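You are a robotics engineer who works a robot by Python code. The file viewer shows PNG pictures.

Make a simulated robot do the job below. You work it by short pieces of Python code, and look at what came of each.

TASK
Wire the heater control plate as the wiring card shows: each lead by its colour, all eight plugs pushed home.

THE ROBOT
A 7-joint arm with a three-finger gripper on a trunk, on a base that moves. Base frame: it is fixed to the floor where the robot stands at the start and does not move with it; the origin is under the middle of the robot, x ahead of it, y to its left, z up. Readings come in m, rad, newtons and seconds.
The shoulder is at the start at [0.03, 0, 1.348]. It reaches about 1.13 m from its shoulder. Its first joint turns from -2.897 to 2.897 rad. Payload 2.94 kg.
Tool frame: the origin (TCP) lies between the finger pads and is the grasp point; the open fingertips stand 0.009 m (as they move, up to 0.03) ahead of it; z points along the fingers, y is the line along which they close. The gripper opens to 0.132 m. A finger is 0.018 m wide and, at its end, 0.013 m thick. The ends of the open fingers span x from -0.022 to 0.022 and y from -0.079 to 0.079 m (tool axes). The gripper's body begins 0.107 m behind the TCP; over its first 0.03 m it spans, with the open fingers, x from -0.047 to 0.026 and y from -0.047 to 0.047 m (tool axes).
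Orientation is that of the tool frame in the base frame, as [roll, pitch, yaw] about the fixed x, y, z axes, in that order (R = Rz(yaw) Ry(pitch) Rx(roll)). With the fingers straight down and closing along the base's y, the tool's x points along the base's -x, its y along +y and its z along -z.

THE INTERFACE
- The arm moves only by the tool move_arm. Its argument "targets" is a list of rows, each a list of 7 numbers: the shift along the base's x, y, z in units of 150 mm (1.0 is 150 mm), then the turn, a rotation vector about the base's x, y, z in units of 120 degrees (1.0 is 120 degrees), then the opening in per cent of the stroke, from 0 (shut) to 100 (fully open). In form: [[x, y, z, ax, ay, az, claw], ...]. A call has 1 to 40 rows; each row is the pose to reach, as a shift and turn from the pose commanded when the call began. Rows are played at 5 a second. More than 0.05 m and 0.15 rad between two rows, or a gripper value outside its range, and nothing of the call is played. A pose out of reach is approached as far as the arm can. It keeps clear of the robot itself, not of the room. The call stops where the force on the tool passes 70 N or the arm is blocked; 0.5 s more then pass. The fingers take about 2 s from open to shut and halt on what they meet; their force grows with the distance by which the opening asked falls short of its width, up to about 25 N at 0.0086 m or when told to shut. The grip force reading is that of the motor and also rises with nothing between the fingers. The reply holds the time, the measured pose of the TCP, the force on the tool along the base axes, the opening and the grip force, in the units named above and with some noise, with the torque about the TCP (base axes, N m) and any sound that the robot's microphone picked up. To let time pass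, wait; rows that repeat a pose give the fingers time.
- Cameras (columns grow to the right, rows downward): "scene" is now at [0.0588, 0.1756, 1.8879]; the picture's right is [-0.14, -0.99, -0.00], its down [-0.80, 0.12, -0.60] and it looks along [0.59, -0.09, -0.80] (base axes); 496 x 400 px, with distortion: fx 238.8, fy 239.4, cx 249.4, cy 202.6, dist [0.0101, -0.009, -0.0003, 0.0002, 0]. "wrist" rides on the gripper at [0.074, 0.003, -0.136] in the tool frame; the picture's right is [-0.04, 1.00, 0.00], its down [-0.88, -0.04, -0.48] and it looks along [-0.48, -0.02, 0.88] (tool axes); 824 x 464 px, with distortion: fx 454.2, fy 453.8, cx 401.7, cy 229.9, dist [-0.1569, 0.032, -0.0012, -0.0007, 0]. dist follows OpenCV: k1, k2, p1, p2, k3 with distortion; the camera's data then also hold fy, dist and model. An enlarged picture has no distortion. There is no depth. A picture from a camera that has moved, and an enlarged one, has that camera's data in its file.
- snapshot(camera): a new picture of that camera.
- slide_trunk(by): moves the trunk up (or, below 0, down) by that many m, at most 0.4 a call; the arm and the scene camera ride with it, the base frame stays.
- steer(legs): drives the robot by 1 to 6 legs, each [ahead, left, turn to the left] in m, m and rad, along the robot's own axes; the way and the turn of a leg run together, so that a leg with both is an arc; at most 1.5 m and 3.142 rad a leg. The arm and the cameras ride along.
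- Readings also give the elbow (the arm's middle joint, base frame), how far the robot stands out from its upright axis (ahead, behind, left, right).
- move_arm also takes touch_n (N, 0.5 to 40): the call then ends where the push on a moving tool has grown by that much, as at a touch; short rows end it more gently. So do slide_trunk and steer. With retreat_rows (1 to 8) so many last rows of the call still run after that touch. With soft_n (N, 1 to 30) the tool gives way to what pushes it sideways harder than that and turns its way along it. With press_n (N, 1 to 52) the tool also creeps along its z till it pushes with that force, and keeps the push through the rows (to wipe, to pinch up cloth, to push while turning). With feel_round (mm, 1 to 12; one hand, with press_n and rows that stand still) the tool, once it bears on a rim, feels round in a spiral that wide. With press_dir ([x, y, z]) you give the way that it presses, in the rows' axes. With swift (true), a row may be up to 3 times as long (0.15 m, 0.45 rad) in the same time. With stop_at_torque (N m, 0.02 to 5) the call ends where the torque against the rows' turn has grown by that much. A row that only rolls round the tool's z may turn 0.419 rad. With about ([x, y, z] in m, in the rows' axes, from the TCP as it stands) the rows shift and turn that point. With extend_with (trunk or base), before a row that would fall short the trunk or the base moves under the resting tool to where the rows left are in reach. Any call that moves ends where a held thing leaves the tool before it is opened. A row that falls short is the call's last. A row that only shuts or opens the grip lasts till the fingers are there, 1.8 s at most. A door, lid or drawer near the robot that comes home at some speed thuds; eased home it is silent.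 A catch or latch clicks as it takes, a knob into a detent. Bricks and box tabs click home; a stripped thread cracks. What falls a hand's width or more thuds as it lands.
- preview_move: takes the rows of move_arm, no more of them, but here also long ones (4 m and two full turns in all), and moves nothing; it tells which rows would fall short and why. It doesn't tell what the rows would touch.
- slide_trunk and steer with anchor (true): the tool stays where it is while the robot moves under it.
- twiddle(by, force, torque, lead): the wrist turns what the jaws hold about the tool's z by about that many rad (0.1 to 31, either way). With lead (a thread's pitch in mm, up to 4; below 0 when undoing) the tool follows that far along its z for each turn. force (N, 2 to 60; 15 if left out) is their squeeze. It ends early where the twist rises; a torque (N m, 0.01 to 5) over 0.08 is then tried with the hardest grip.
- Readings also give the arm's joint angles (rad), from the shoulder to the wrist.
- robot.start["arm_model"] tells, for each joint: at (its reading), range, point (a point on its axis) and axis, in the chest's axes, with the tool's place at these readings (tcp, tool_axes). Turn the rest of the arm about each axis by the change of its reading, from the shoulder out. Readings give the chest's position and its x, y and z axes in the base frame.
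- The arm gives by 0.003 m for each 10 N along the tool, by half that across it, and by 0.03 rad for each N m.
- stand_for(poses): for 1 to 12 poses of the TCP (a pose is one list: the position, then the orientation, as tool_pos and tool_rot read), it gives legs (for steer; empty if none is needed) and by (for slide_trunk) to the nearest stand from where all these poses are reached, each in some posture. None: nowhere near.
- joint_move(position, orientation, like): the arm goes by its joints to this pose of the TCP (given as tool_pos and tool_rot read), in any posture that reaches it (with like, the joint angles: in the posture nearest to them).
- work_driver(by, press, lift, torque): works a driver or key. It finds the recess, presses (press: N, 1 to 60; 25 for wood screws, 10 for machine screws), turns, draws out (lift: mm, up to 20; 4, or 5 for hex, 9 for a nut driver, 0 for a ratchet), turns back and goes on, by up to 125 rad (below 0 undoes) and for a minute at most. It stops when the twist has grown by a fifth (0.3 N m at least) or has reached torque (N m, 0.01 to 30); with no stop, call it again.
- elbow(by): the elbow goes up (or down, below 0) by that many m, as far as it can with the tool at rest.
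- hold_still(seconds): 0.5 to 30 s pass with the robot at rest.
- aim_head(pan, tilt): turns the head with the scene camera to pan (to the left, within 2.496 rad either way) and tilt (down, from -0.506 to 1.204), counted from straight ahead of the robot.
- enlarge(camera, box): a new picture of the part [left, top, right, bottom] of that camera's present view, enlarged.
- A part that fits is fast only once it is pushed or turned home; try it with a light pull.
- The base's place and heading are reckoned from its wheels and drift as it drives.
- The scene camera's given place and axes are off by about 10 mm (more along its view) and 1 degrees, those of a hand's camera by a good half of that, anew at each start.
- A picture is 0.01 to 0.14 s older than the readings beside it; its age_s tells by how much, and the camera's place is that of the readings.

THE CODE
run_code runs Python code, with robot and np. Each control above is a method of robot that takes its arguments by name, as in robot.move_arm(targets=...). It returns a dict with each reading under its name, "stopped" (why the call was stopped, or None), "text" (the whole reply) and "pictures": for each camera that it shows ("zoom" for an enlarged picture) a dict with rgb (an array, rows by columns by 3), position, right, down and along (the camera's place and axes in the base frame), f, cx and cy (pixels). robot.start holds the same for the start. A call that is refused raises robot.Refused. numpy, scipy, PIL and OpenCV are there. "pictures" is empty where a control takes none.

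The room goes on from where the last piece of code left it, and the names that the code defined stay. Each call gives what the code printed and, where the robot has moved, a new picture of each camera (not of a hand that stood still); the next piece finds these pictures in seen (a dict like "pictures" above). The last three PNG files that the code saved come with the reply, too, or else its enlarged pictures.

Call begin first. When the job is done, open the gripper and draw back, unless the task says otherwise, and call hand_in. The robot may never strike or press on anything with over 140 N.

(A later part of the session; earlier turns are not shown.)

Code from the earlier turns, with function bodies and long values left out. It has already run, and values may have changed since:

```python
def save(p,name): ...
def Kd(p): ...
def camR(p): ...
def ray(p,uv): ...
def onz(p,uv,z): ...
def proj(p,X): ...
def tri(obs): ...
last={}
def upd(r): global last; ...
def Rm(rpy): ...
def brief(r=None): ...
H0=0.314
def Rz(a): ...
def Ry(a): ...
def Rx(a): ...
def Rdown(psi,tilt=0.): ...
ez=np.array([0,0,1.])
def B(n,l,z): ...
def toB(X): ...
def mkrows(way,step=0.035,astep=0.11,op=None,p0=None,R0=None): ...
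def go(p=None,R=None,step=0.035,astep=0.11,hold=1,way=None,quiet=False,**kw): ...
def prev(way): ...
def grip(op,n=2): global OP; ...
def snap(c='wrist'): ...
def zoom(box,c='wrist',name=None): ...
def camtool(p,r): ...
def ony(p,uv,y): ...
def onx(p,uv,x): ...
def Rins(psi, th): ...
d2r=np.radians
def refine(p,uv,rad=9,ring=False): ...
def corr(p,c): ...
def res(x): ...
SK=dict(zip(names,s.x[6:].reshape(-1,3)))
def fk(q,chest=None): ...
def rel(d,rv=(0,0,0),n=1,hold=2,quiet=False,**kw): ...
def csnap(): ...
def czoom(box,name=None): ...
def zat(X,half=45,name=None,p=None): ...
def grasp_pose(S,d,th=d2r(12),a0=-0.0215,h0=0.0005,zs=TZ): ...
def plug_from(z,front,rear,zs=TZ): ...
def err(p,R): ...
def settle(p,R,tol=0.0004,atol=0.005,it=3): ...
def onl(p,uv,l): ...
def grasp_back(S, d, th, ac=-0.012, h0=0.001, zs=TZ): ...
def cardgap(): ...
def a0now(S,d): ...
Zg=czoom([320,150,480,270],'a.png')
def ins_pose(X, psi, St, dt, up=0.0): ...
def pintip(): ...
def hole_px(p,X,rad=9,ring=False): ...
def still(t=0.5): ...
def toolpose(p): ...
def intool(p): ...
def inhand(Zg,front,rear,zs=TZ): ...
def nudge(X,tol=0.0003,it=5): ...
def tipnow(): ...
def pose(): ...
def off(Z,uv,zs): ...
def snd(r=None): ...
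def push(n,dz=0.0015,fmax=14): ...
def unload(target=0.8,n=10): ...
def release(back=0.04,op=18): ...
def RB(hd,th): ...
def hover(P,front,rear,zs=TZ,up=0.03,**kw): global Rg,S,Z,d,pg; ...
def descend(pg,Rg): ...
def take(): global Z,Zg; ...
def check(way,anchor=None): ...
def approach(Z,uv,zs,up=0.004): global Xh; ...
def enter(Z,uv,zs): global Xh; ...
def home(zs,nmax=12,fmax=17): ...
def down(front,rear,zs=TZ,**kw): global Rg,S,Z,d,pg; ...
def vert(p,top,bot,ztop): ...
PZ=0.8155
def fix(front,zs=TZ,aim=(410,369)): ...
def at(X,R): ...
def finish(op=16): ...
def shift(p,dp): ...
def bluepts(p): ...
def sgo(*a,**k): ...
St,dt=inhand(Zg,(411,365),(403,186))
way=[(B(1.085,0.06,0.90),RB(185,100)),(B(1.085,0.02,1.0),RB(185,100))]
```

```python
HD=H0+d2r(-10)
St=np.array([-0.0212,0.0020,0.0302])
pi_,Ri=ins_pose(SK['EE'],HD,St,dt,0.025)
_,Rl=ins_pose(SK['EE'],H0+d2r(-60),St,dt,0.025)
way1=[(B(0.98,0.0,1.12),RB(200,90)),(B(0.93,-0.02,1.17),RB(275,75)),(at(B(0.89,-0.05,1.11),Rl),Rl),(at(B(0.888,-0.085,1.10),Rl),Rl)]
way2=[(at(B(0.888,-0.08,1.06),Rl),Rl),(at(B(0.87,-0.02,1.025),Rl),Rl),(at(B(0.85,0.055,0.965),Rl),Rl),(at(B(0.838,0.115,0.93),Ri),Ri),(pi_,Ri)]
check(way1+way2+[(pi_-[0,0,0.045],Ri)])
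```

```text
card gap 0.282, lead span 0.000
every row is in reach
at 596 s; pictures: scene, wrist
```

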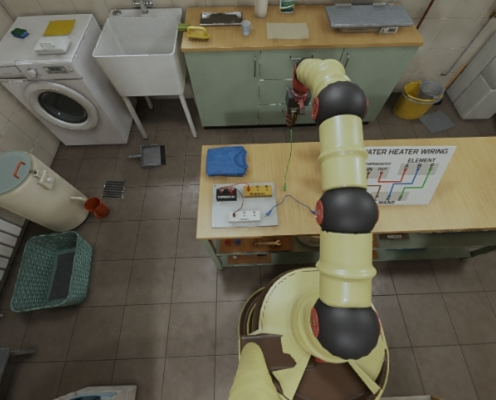

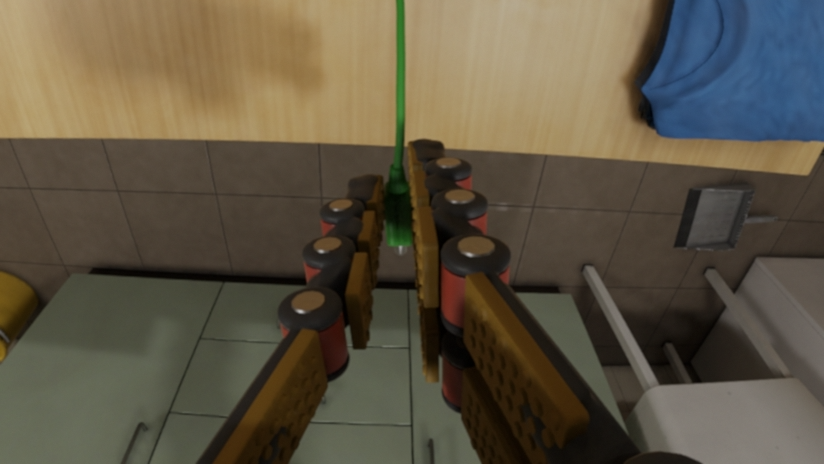

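```python
sgo(way=way1[:2],step=0.008,astep=0.06,hold=0,quiet=True)
sgo(way=way1[2:],step=0.007,astep=0.05,hold=1);print(last['joint angles'])
still(10)
```

```text
t 611.7 pos [0.8523, 0.21, 1.136] rot [3.037, -1.354, -0.63] F [0.0, -0.5, 0.4] Tq [-0.02, -0.01, 0.01] op 0.0111 gf 25.3 stop None
    ["joints allow a turn about the tool's z of: [3.491, -2.618]"]
[-0.218, 0.593, 0.538, 1.684, -1.785, 1.274, -0.344]
at 622 s; pictures: scene, wrist
```

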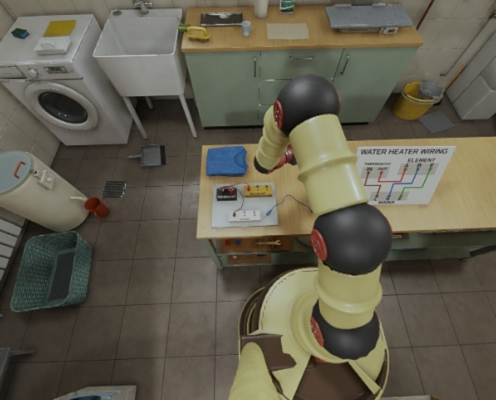

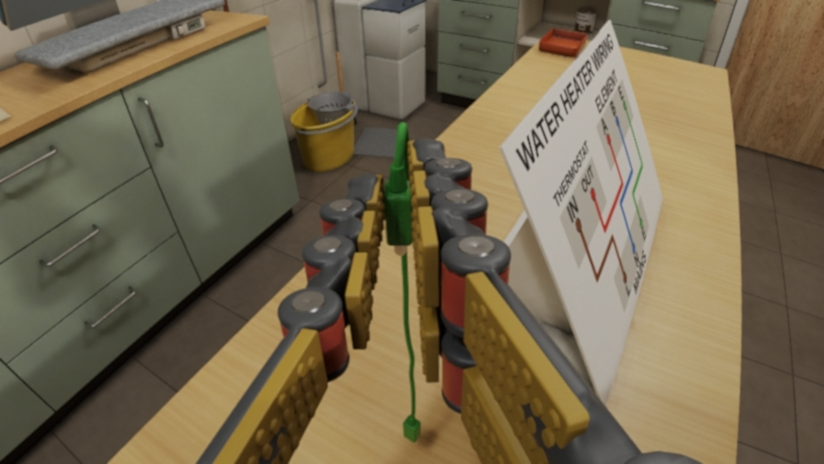

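```python
sgo(way=way2[:3],step=0.007,astep=0.05,hold=0,quiet=True)
sgo(way=way2[3:],step=0.007,astep=0.05,hold=3);print(last['joint angles'])
Z=czoom([330,190,470,330],'a.png');print('pin',proj(Z,pintip()),'hole',proj(Z,SK['EE']))
```

```text
t 639.2 pos [0.7301, 0.38, 0.8991] rot [3.034, -1.364, 0.239] F [1.1, 0.3, -0.2] Tq [-0.03, -0.02, 0.0] op 0.0111 gf 24.6 stop None
    ['mean force: [-0.3, 0.0, 0.29]', "joints allow a turn about the tool's z of: [2.967, -3.142]"]
[-0.393, 0.953, 0.853, 1.559, -2.576, 1.557, 0.103]
pin [413.438  208.4744] hole [417.339  321.2254]
at 639 s; pictures: scene, wrist, a.png
```

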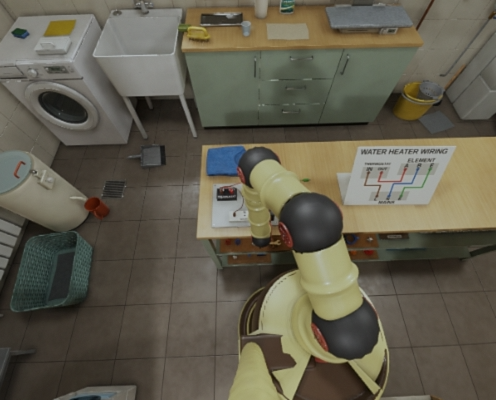

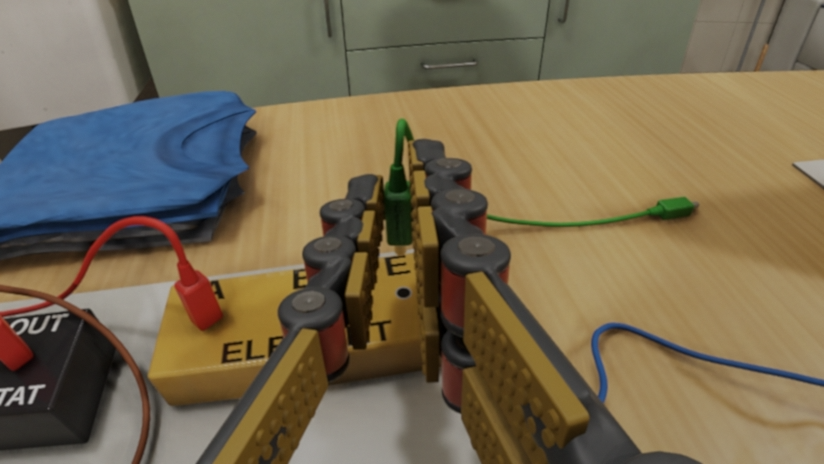

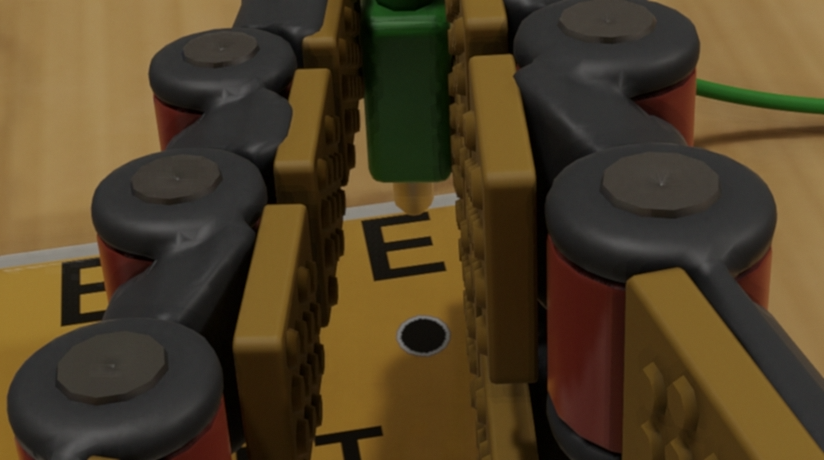

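```python
Z=approach(Z,(423,336),0.840)
```

```text
hole-pin: ahead -2.51 left -0.65 down 22.51
pin [414.7344 223.2048] hole [421.5619 255.6559] F [0.14, 0.23, -0.08]
at 641 s; pictures: scene, wrist, a.png
```

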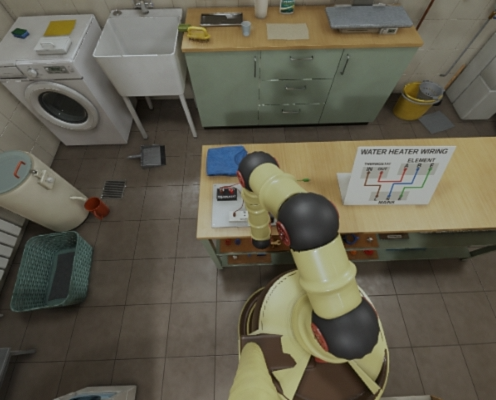

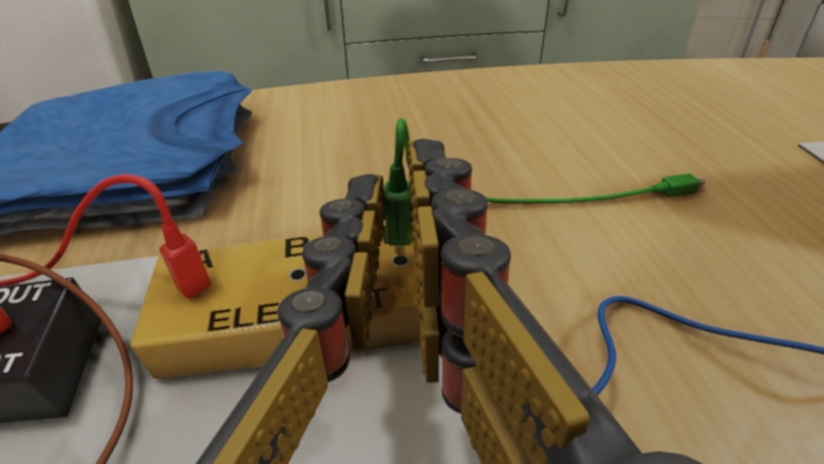

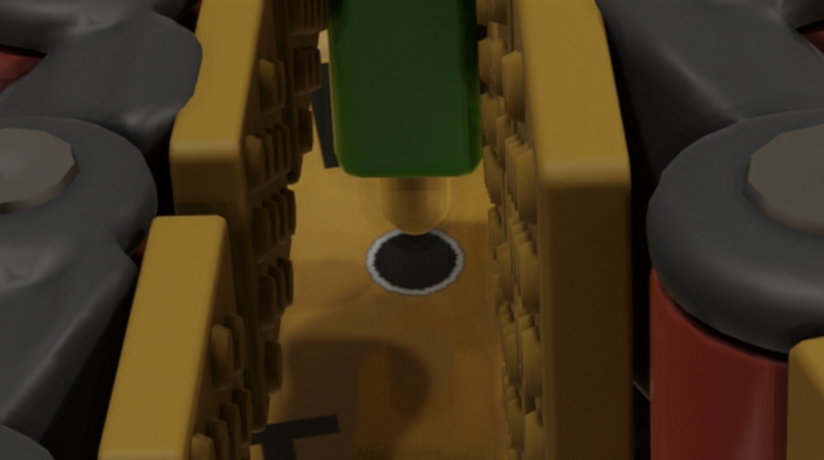

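```python
Z=enter(Z,(415,261),0.840)
```

```text
hole-pin: ahead -0.92 left 0.07 down 3.11
touch False depth 1.64 [2.14, 0.33, 0.78]
pin [414.7511 223.311 ] hole [417.8546 212.7388]
at 645 s; pictures: scene, wrist, a.png
```

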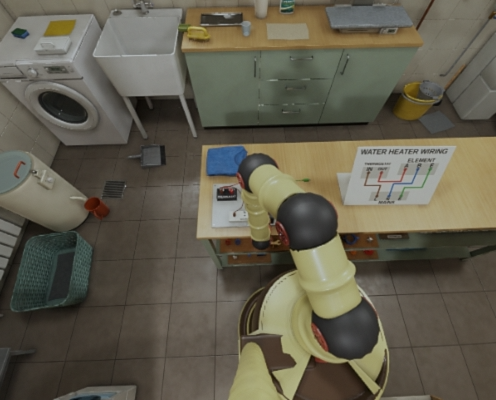

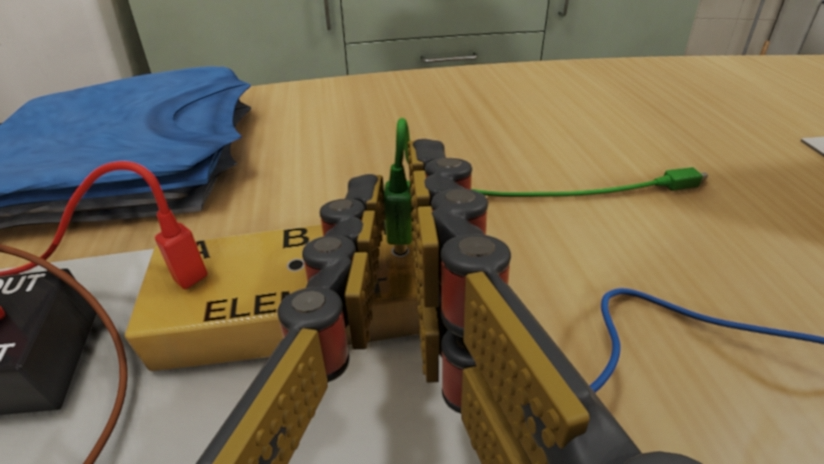

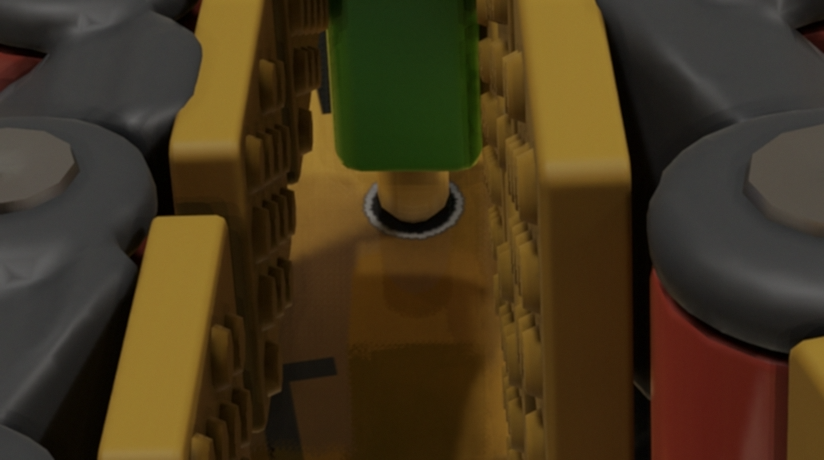

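```python
hv=np.array([np.cos(HD),np.sin(HD),0])
rel(0.0009*hv,hold=3,quiet=True);print(last['mean force'])
print(home(0.840))
```

```text
[0.96, 0.24, 2.12]
depth 3.6 F [-1.49 -0.48  4.24] Tq [0.02, -0.09, 0.02] None []
depth 4.3 F [-0.24 -0.27  4.59] Tq [0.06, -0.12, 0.02] None []
depth 5.0 F [-2.26 -0.65  7.52] Tq [-0.04, -0.16, 0.01] None []
depth 5.4 F [ 0.14 -0.49  8.45] Tq [0.02, -0.25, -0.04] None []
depth 8.2 F [-0.84 -0.97  9.47] Tq [0.0, -0.2, -0.03] None []
depth 8.9 F [ 0.87 -0.21  7.58] Tq [0.01, -0.22, 0.02] None []
depth 10.0 F [-1.41  0.45  8.17] Tq [0.07, -0.17, 0.06] None ['heard: snap']
depth 10.3 F [-0.26 -1.5  13.13] Tq [0.03, -0.33, -0.01] None []
True
at 655 s; pictures: scene, wrist, a.png
```

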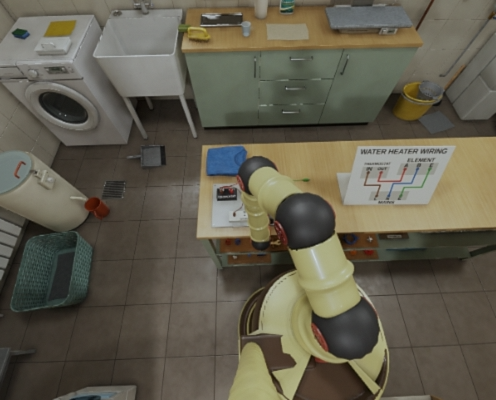

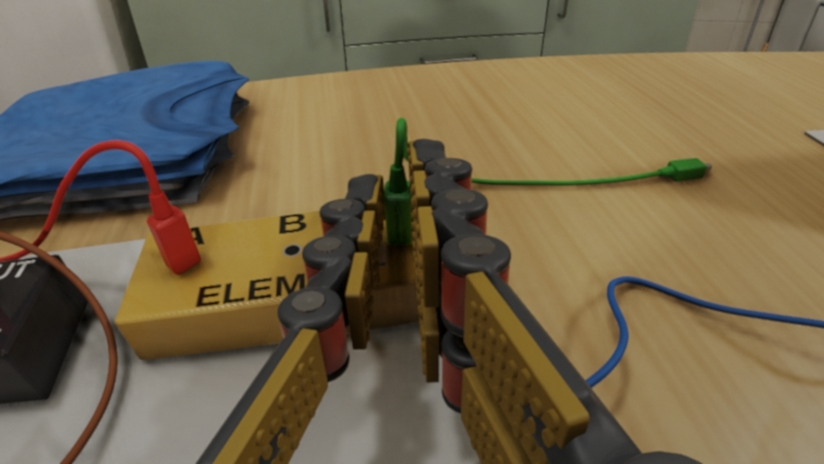

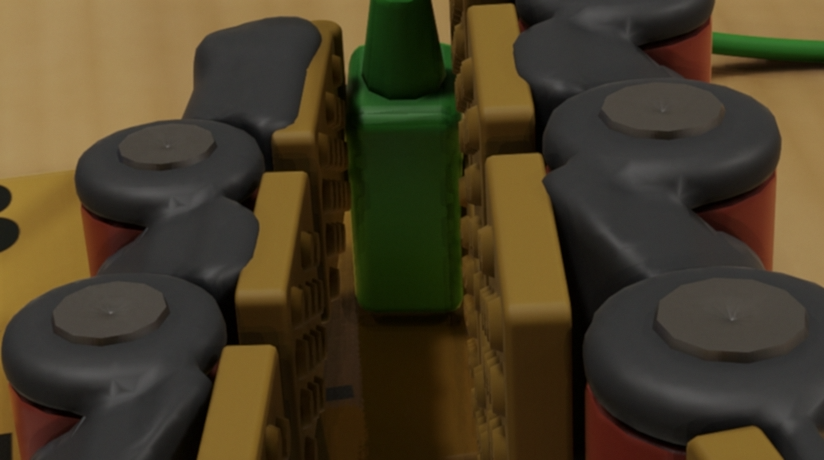

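```python
def unload(target=-0.5,n=10):
    for i in range(n):
        f=np.array(last.get('mean force',last['ft_force']))
        if f[2]<target+0.8 and i>0: break
        dz=np.clip((f[2]-target)/3500,0.0004,0.0035)
        rel([f[0]/9000,f[1]/9000,dz],n=2,hold=3,quiet=True)
        print('tip z %.4f'%pintip()[2],'F',last['mean force'],snd())
def release(back=0.04,op=18):
    grip(op,3)
    p,R=pose();h=R[:,2]*[1,1,0];h/=np.linalg.norm(h)
    rel(-h*back+ez*0.012,n=6,touch_n=3.5)
    assert not last['stopped']
finish(op=16)
```

```text
tip z 0.8299 F [1.76, 0.17, 3.61] []
tip z 0.8294 F [2.83, 0.79, -0.04] []
tip z 0.8301 F [1.08, 0.97, -3.57] []
t 660.8 pos [0.7258, 0.3782, 0.8674] rot [3.029, -1.358, 0.243] F [0.6, 1.0, -0.6] Tq [-0.03, 0.0, -0.02] op 0.0205 gf 0.1 stop None
    ['mean force: [0.1, 0.08, -0.63]', "joints allow a turn about the tool's z of: [2.967, -3.142]"]
t 663.0 pos [0.6865, 0.3716, 0.8792] rot [3.027, -1.364, 0.246] F [0.1, -0.1, 0.7] Tq [-0.01, -0.04, 0.02] op 0.0205 gf 0.0 stop None
    ['mean force: [0.46, -0.25, -0.16]', "joints allow a turn about the tool's z of: [2.967, -3.142]"]
at 663 s; pictures: scene, wrist, a.png
```

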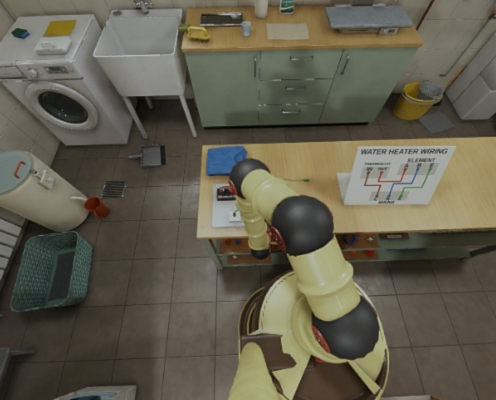

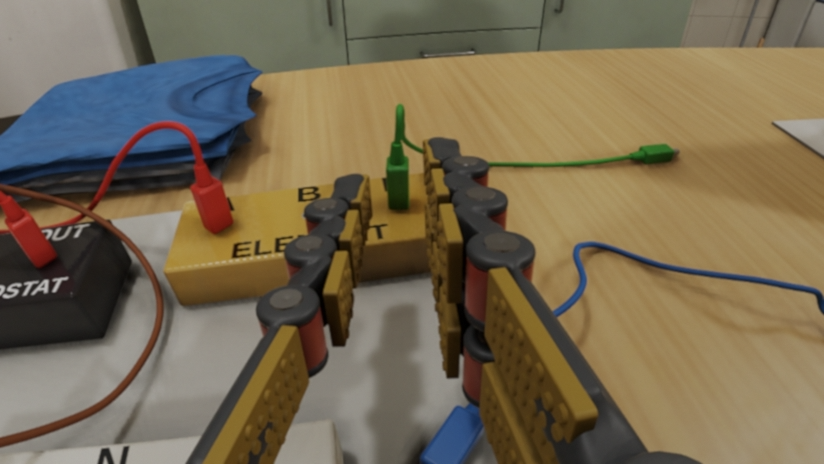

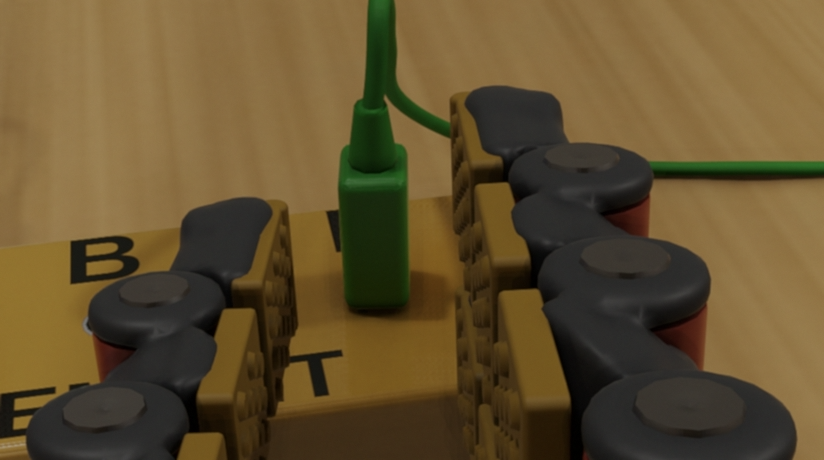

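```python
p,R=pose()
sgo(p+[0,0,0.05],R,step=0.008,hold=0,touch_n=3.5,quiet=True)
sgo(way=[(p+[0,0,0.11],R),(B(0.72,0.13,1.0),RB(-50,70)),(B(0.71,0.12,0.95),RB(-50,95))],astep=0.08,hold=3);print(last['joint angles'])
P=csnap()
zoom([235,180,335,240],c='scene',name='b.png');
```

```text
t 671.1 pos [0.6365, 0.3319, 0.9508] rot [3.138, 0.087, -0.562] F [-0.4, -0.4, 0.1] Tq [0.01, 0.02, -0.01] op 0.0205 gf 0.0 stop None
    ['mean force: [0.06, -0.02, -0.05]', "joints allow a turn about the tool's z of: [5.411, -0.524]"]
[-0.099, 0.845, -0.082, 2.152, 0.257, 0.283, -2.414]
at 671 s; pictures: scene, wrist, b.png
```

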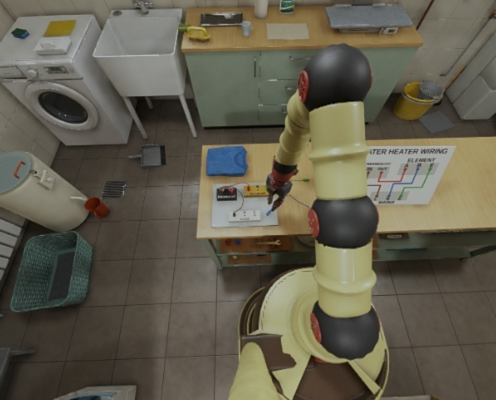

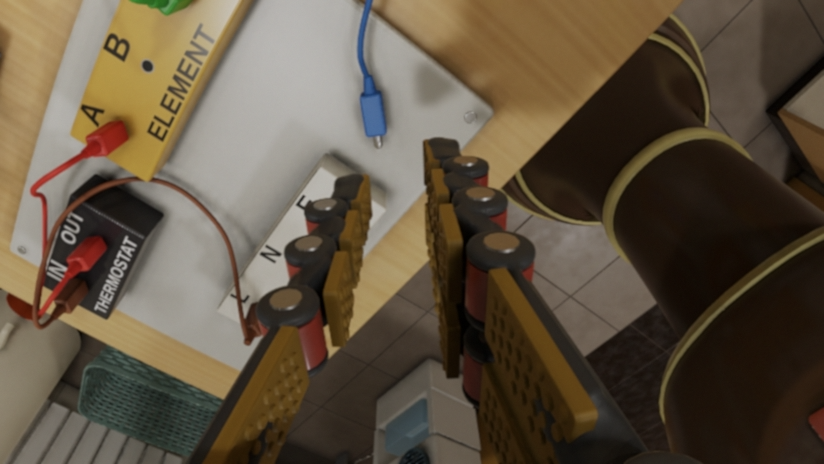

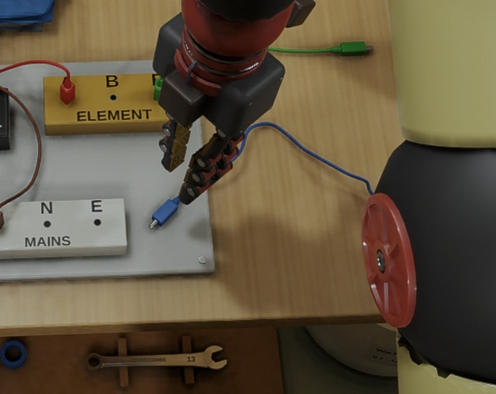

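```python
grip(19)
S,d=plug_from(P,(376,135),(371,96),PZ);pg,Rg=grasp_pose(S,d,zs=PZ)
check([(pg+[0,0,0.035],Rg),(pg-[0,0,0.008],Rg)])
hover(P,(376,135),(371,96),zs=PZ,up=0.035)
```

```text
t 672.0 pos [0.6367, 0.3319, 0.9512] rot [3.136, 0.087, -0.562] F [0.1, 1.0, 0.5] Tq [0.01, 0.02, -0.03] op 0.0249 gf 0.0 stop None
    ['mean force: [0.05, 0.13, -0.04]', "joints allow a turn about the tool's z of: [5.411, -0.524]"]
len 0.0238 S [0.7098 0.1397 0.8265] dir deg 132.22524295934926
card gap 0.294, lead span 0.000
every row is in reach
len 0.0238 S [0.7098 0.1397 0.8265] dir deg 132.22524295934926
[-0.047, 1.021, -0.051, 1.96, 0.461, 0.375, -2.705] None
pred [417.0983 329.2208] [404.6146 128.6509]
at 674 s; pictures: scene, wrist, a.png
```

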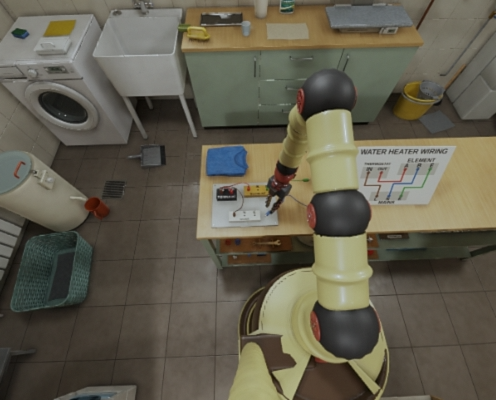

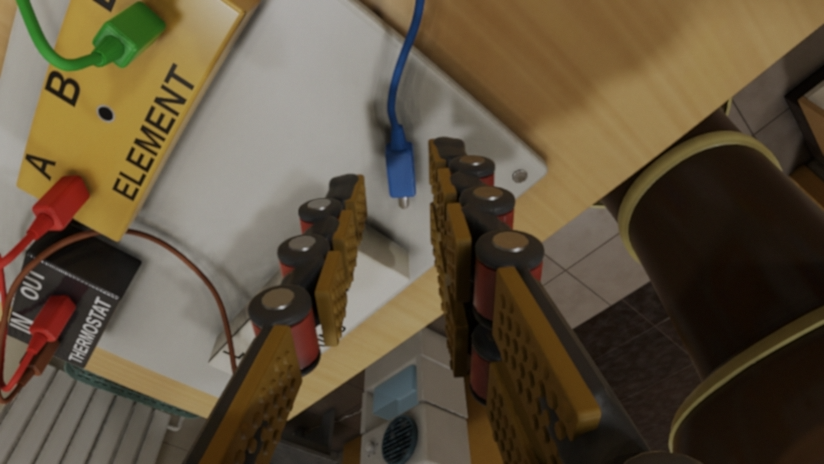

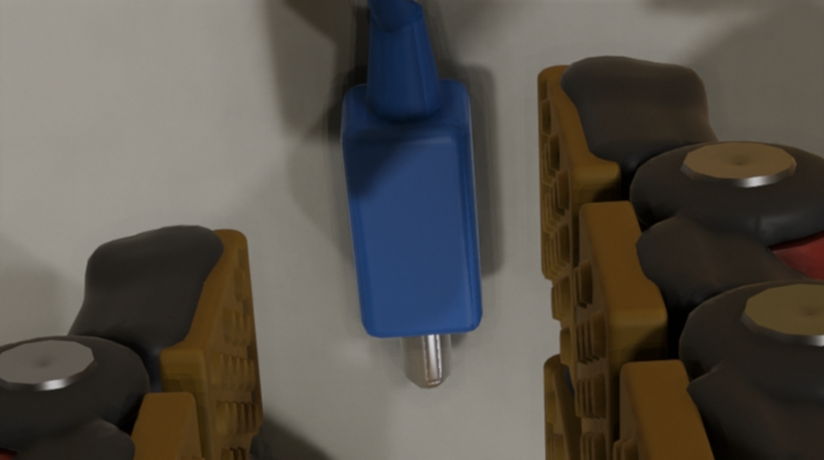

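```python
down((423,333),(407,134),zs=PZ)
```

```text
len 0.0239 S [0.709  0.1397 0.8265] dir deg 133.17559876757517
settled [-0.0075  0.1934  0.1471] [ 0.0964 -0.0082 -0.037 ]
touch True d [ 0.512  -1.1777  0.8708]
at 679 s; pictures: scene, wrist, a.png
```

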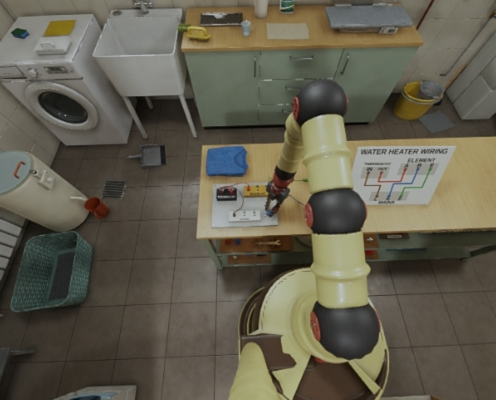

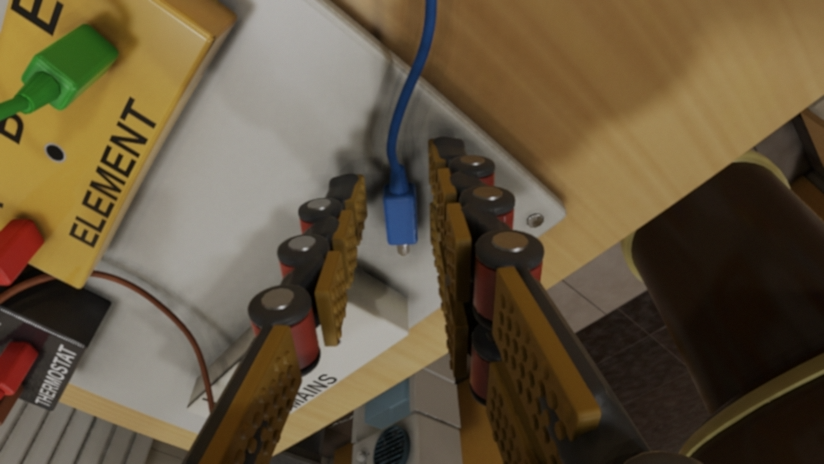

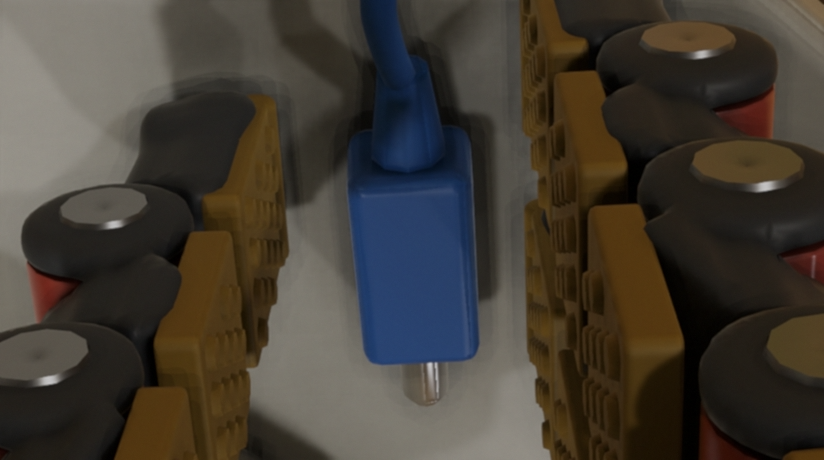

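```python
take()
```

```text
t 681.2 pos [0.6547, 0.3401, 0.8454] rot [3.135, 0.21, -0.501] F [-0.1, 0.6, -0.3] Tq [0.0, 0.01, -0.01] op 0.0126 gf 25.2 stop None
    ['mean force: [-0.03, 0.03, 0.04]', "joints allow a turn about the tool's z of: [5.585, -0.175]"]
t 682.4 pos [0.6596, 0.339, 0.8752] rot [3.135, 0.21, -0.501] F [1.1, 0.0, 0.1] Tq [0.0, 0.0, -0.01] op 0.0126 gf 24.7 stop None
    ['mean force: [-0.21, 0.41, 0.3]', "joints allow a turn about the tool's z of: [5.585, -0.349]"]
at 682 s; pictures: scene, wrist, a.png, b.png
```

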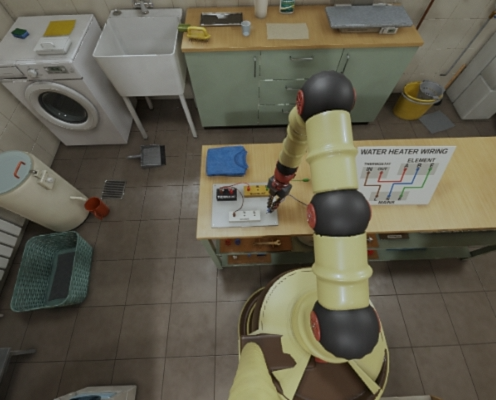

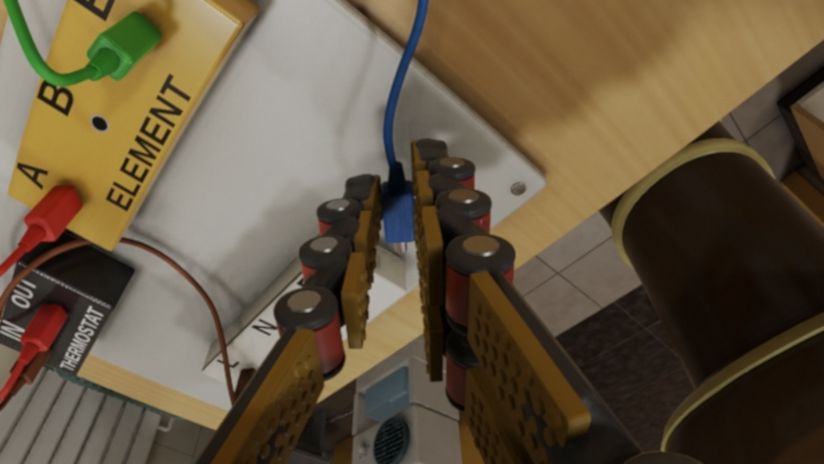

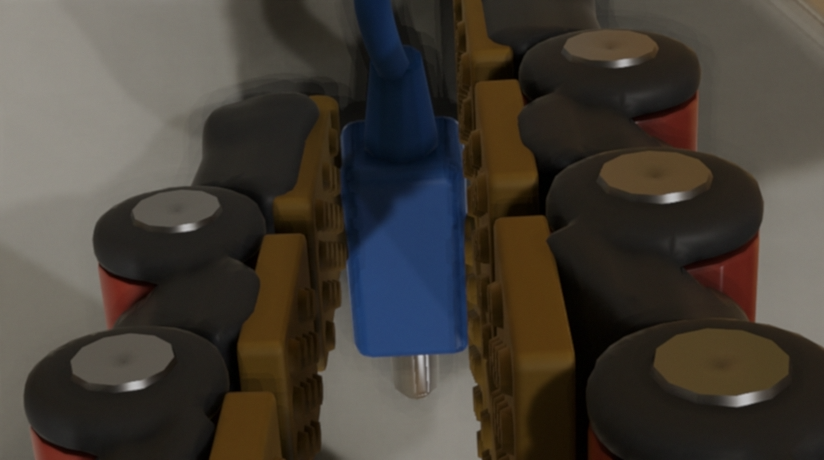

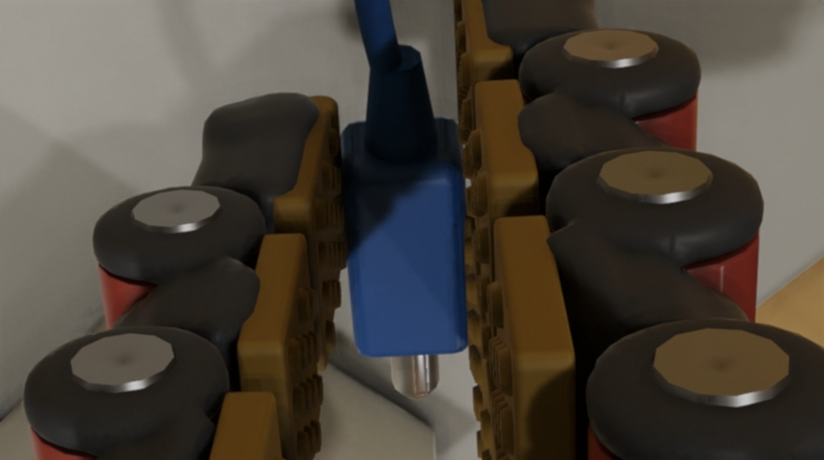

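```python
St,dt=inhand(Zg,(412,353),(401,171),PZ)
St=np.array([-0.0200,0.0023,0.0308]);dt=np.array([-0.9786,-0.008,0.2058]);dt/=np.linalg.norm(dt)
HD=H0+d2r(-8)
pi_,Ri=ins_pose(SK['B'],HD,St,dt,0.03)
_,Rl=ins_pose(SK['B'],H0+d2r(-25),St,dt,0.025)
way1=[(B(0.73,0.06,1.0),RB(-55,85)),(B(0.74,0.0,1.17),RB(-55,50)),(at(B(0.80,0.0,1.19),Rl),Rl)]
way1b=[(at(B(0.98,0.03,1.19),Rl),Rl),(at(B(1.045,0.09,1.14),Rl),Rl)]
way2=[(at(B(1.045,0.09,1.085),Rl),Rl),(at(B(0.98,0.115,1.04),Rl),Rl),(at(B(0.90,0.15,0.975),Rl),Rl),(at(B(0.845,0.172,0.93),Ri),Ri),(pi_,Ri)]
check(way1+way1b+way2+[(pi_-[0,0,0.05],Ri)])
```

```text
len 0.0243 S [0.7107 0.1394 0.8265] dir deg 132.7670645525794
a0 -20.75837341385886
shoulder in tool [-0.0197  0.0022  0.0304] axis [-0.9784 -0.008   0.2067] angle 11.931279396657906
card gap 0.289, lead span 0.000
every row is in reach
at 682 s; pictures: scene, wrist
```

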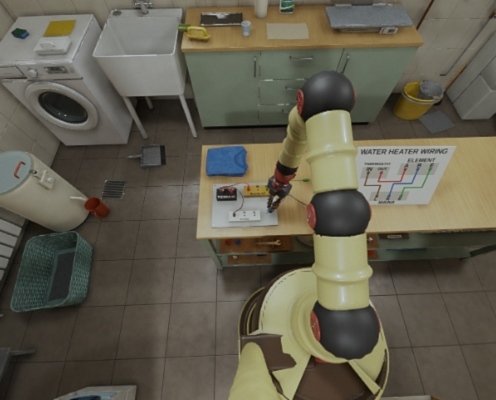

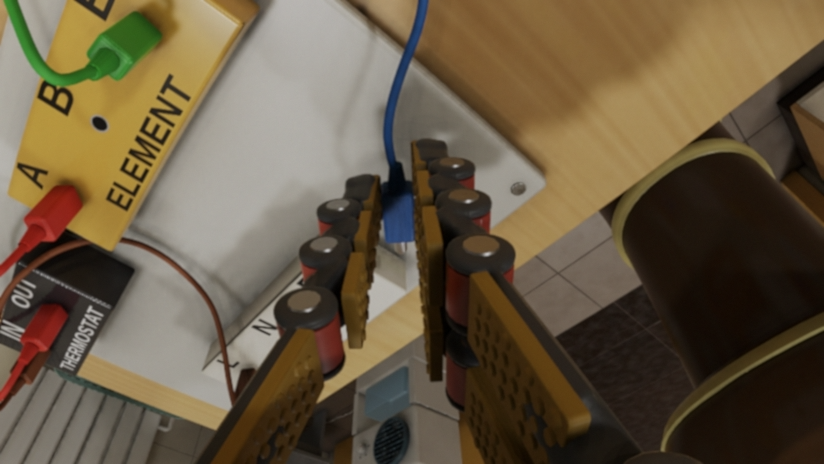

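```python
sgo(way=way1[:2],step=0.01,astep=0.06,hold=0,quiet=True)
sgo(way=way1[2:],step=0.007,astep=0.05,hold=1);print(last['joint angles'])
still(6)
zoom([235,110,375,240],c='scene',name='b.png');
```

```text
t 693.4 pos [0.7349, 0.2514, 1.2254] rot [3.11, -1.359, -0.095] F [-0.4, -0.5, 1.0] Tq [-0.05, 0.05, -0.03] op 0.0126 gf 24.9 stop None
    ["joints allow a turn about the tool's z of: [3.142, -2.967]"]
[-0.236, 0.244, 0.469, 2.344, -2.45, 1.297, -0.059]
at 700 s; pictures: scene, wrist, b.png
```

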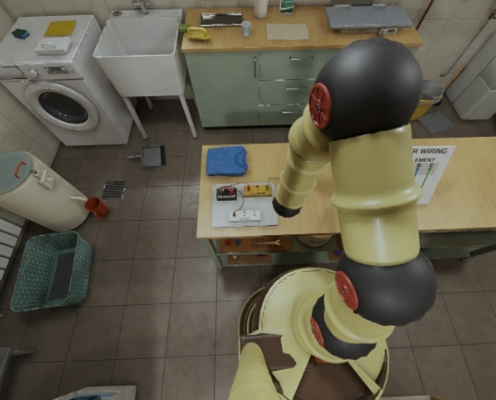

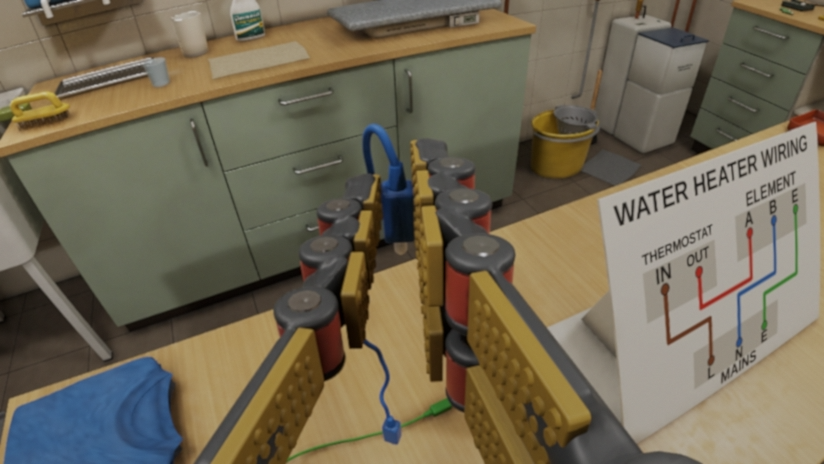

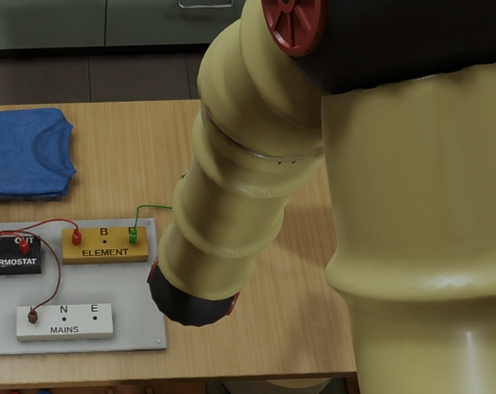

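```python
way1b=[(at(B(0.97,0.04,1.18),Rl),Rl),(at(B(1.02,0.095,1.10),Rl),Rl)]
way2=[(at(B(1.02,0.095,1.05),Rl),Rl),(at(B(0.965,0.12,1.01),Rl),Rl),(at(B(0.90,0.15,0.965),Rl),Rl),(at(B(0.845,0.172,0.93),Ri),Ri),(pi_,Ri)]
sgo(way=way1b,step=0.008,astep=0.05,hold=1,quiet=True);still(8);save(snap(),'a.png')
sgo(way=way2[:3],step=0.006,astep=0.05,hold=1)
```

```text
t 723.6 pos [0.7843, 0.4251, 0.9999] rot [3.059, -1.362, -0.041] F [0.3, 0.7, -0.1] Tq [0.0, 0.03, 0.03] op 0.013 gf 25.4 stop None
    ["joints allow a turn about the tool's z of: [3.142, -2.967]"]
at 724 s; pictures: scene, wrist, a.png
```

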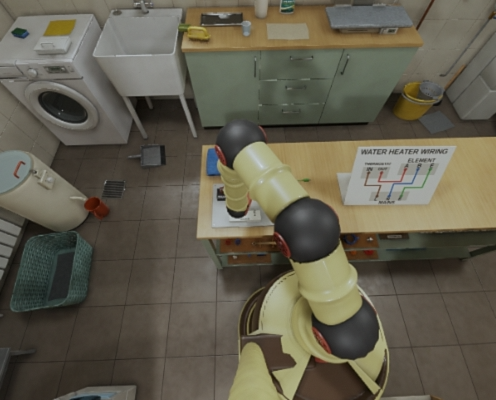

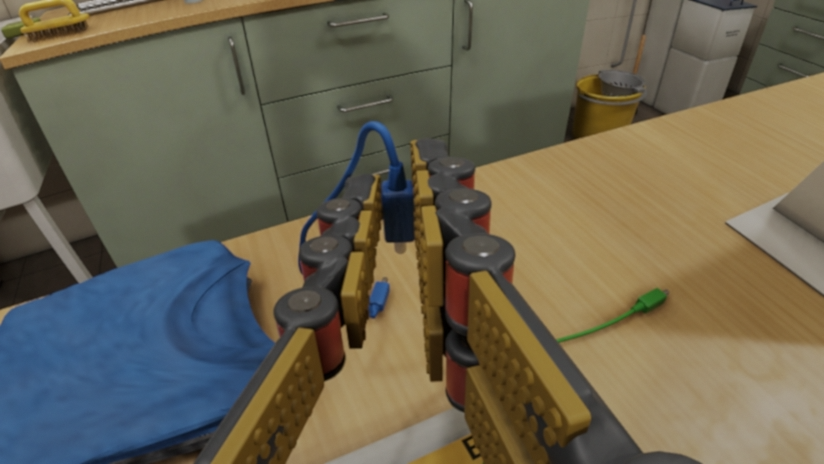

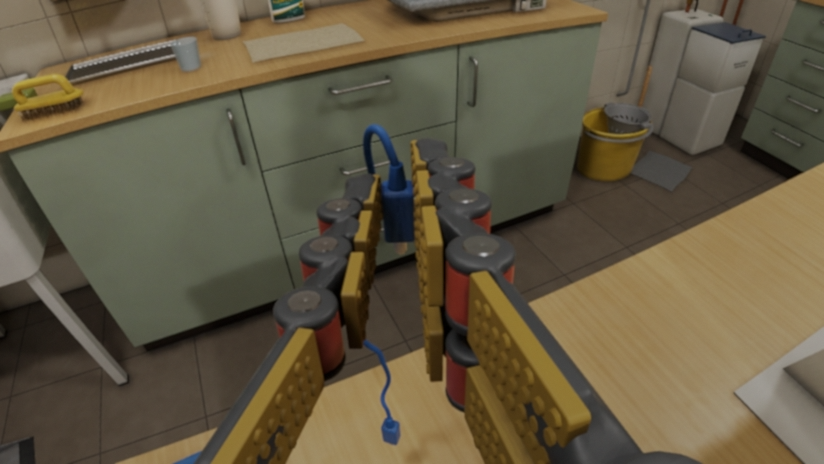

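```python
sgo(way=way2[3:],step=0.006,astep=0.04,hold=3,touch_n=3.5);print(last['joint angles'])
Z=czoom([330,190,470,330],'a.png');print('pin',proj(Z,pintip()),'hole',proj(Z,SK['B']))
```

```text
t 729.5 pos [0.7146, 0.4192, 0.9071] rot [3.082, -1.361, 0.226] F [-0.2, 0.2, -0.7] Tq [0.03, 0.0, 0.02] op 0.013 gf 25.2 stop None
    ['mean force: [-0.36, 0.0, -0.5]', "joints allow a turn about the tool's z of: [2.967, -3.142]"]
[-0.487, 1.026, 0.679, 1.67, -2.519, 1.555, 0.131]
pin [416.3922 198.4986] hole [423.6038 353.8553]
at 730 s; pictures: scene, wrist, a.png
```

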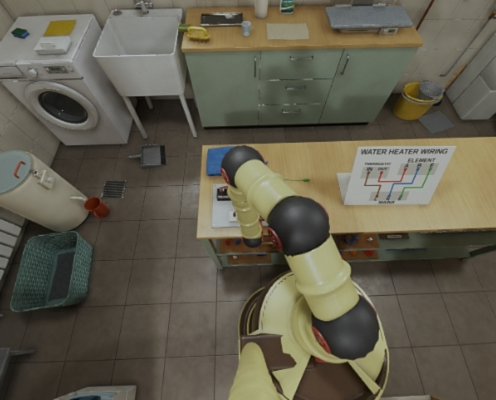

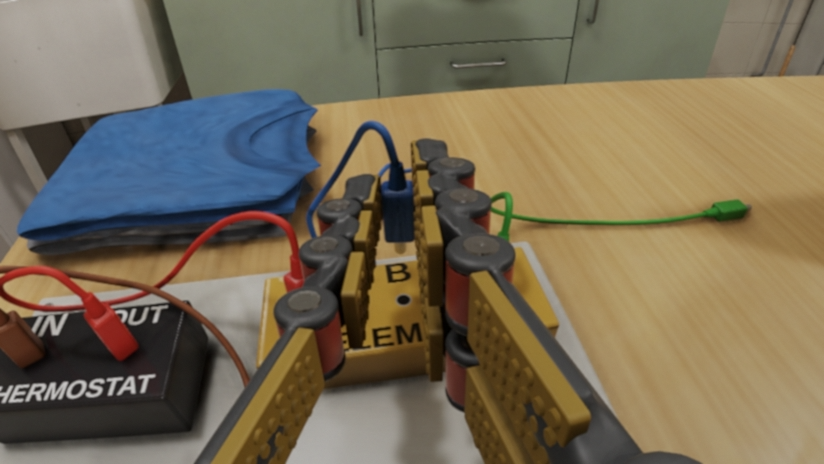

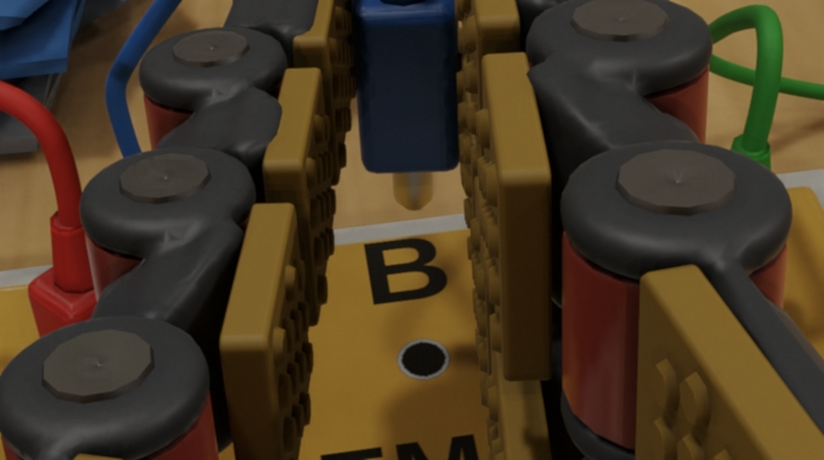

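```python
Z=approach(Z,(423,359),0.840)
```

```text
hole-pin: ahead -0.90 left 0.30 down 31.30
pin [419.3003 205.5179] hole [418.3473 246.9485] F [0.11, -0.06, -0.01]
at 732 s; pictures: scene, wrist, a.png
```

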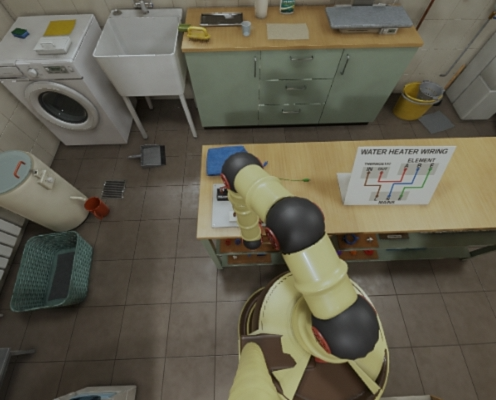

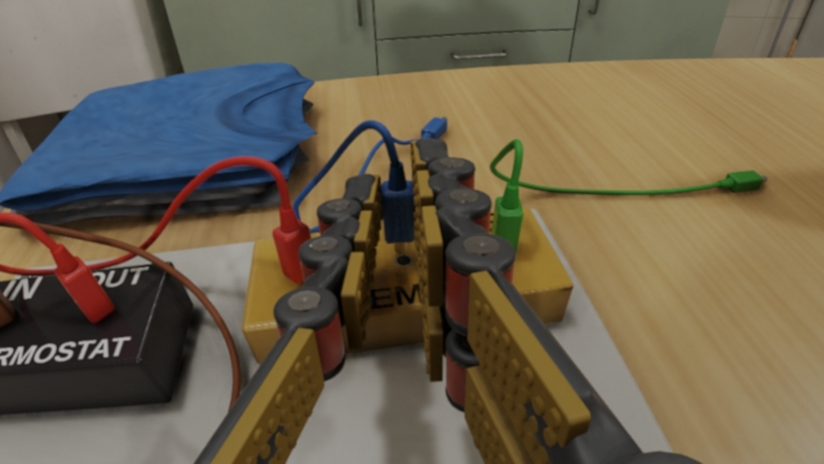

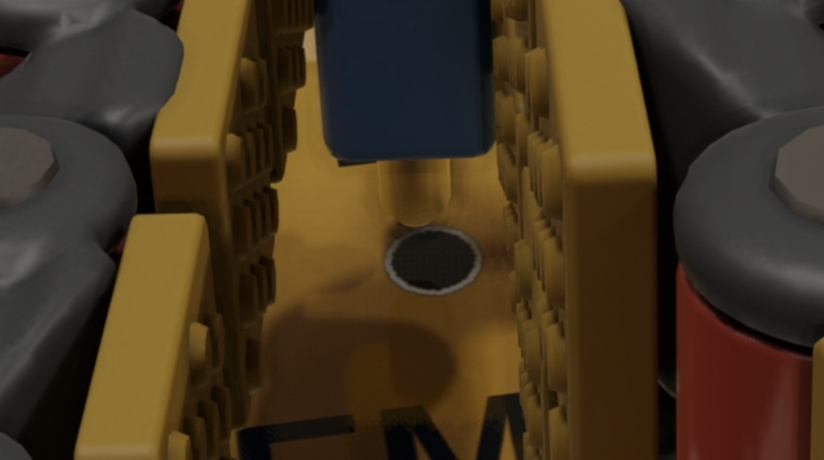

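```python
Z=enter(Z,(436,255),0.840)
```

```text
hole-pin: ahead -0.71 left -1.09 down 4.62
touch True depth 1.75 [0.2, 0.42, -0.57]
pin [419.2995 205.7183] hole [427.9428 201.5285]
at 735 s; pictures: scene, wrist, a.png
```

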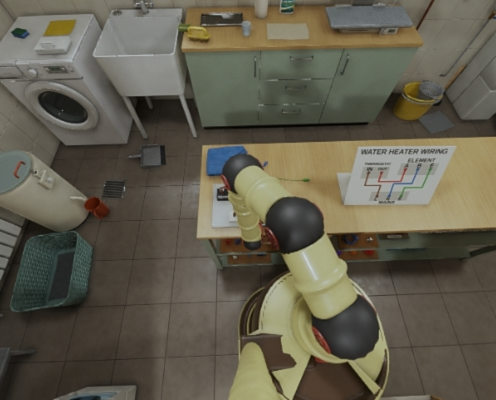

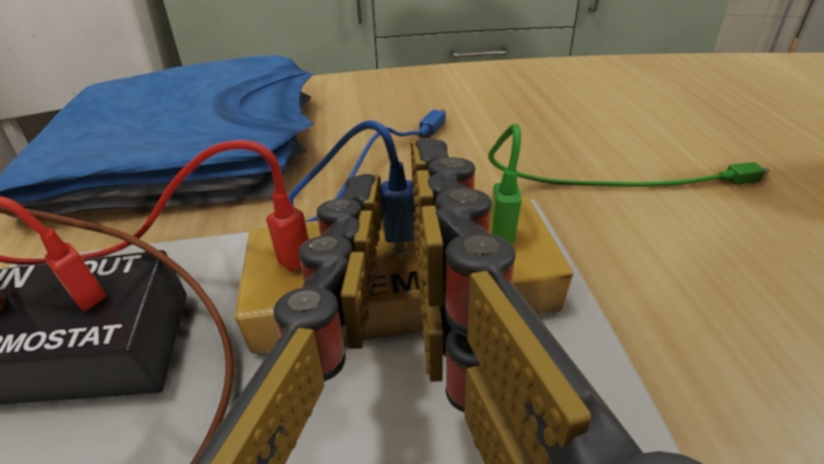

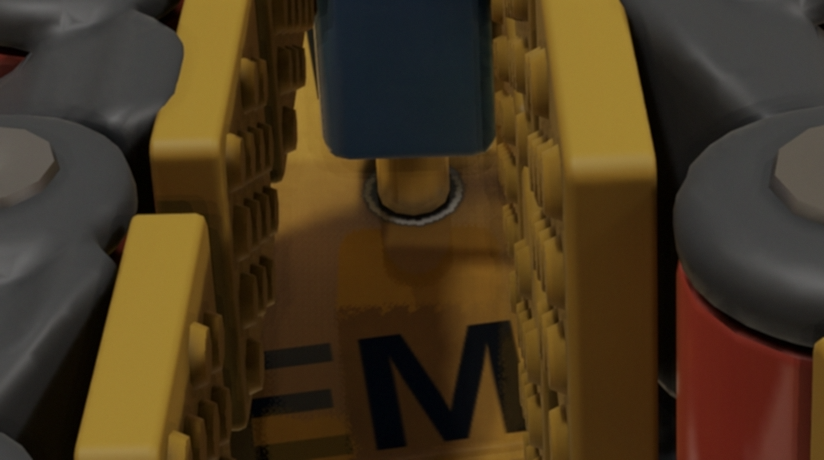

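```python
print(home(0.840))
p,R=pose();print('body underside z',(p+R@[-0.047,0,-0.107])[2])
```

```text
depth 1.2 F [ 0.03 -0.29  2.89] Tq [-0.03, -0.06, -0.02] None []
depth 2.0 F [-2.03 -0.71  4.71] Tq [-0.02, -0.06, -0.03] None []
depth 3.9 F [-1.29 -1.76  6.95] Tq [-0.01, -0.13, -0.03] None []
depth 5.1 F [-1.43 -1.88  9.02] Tq [-0.04, -0.21, -0.07] None []
depth 7.4 F [-1.49 -1.36  7.8 ] Tq [-0.01, -0.14, -0.02] None []
depth 7.9 F [-1.04 -1.37  7.91] Tq [-0.02, -0.23, 0.03] None []
depth 8.8 F [0.39 0.48 7.75] Tq [0.07, -0.21, 0.03] None ['heard: snap']
depth 8.4 F [ 0.56 -0.78 10.42] Tq [-0.01, -0.3, -0.04] None []
depth 10.4 F [-2.8  -1.37 16.76] Tq [-0.02, -0.32, -0.02] None []
True
body underside z 0.8390916989537079
at 746 s; pictures: scene, wrist, a.png
```

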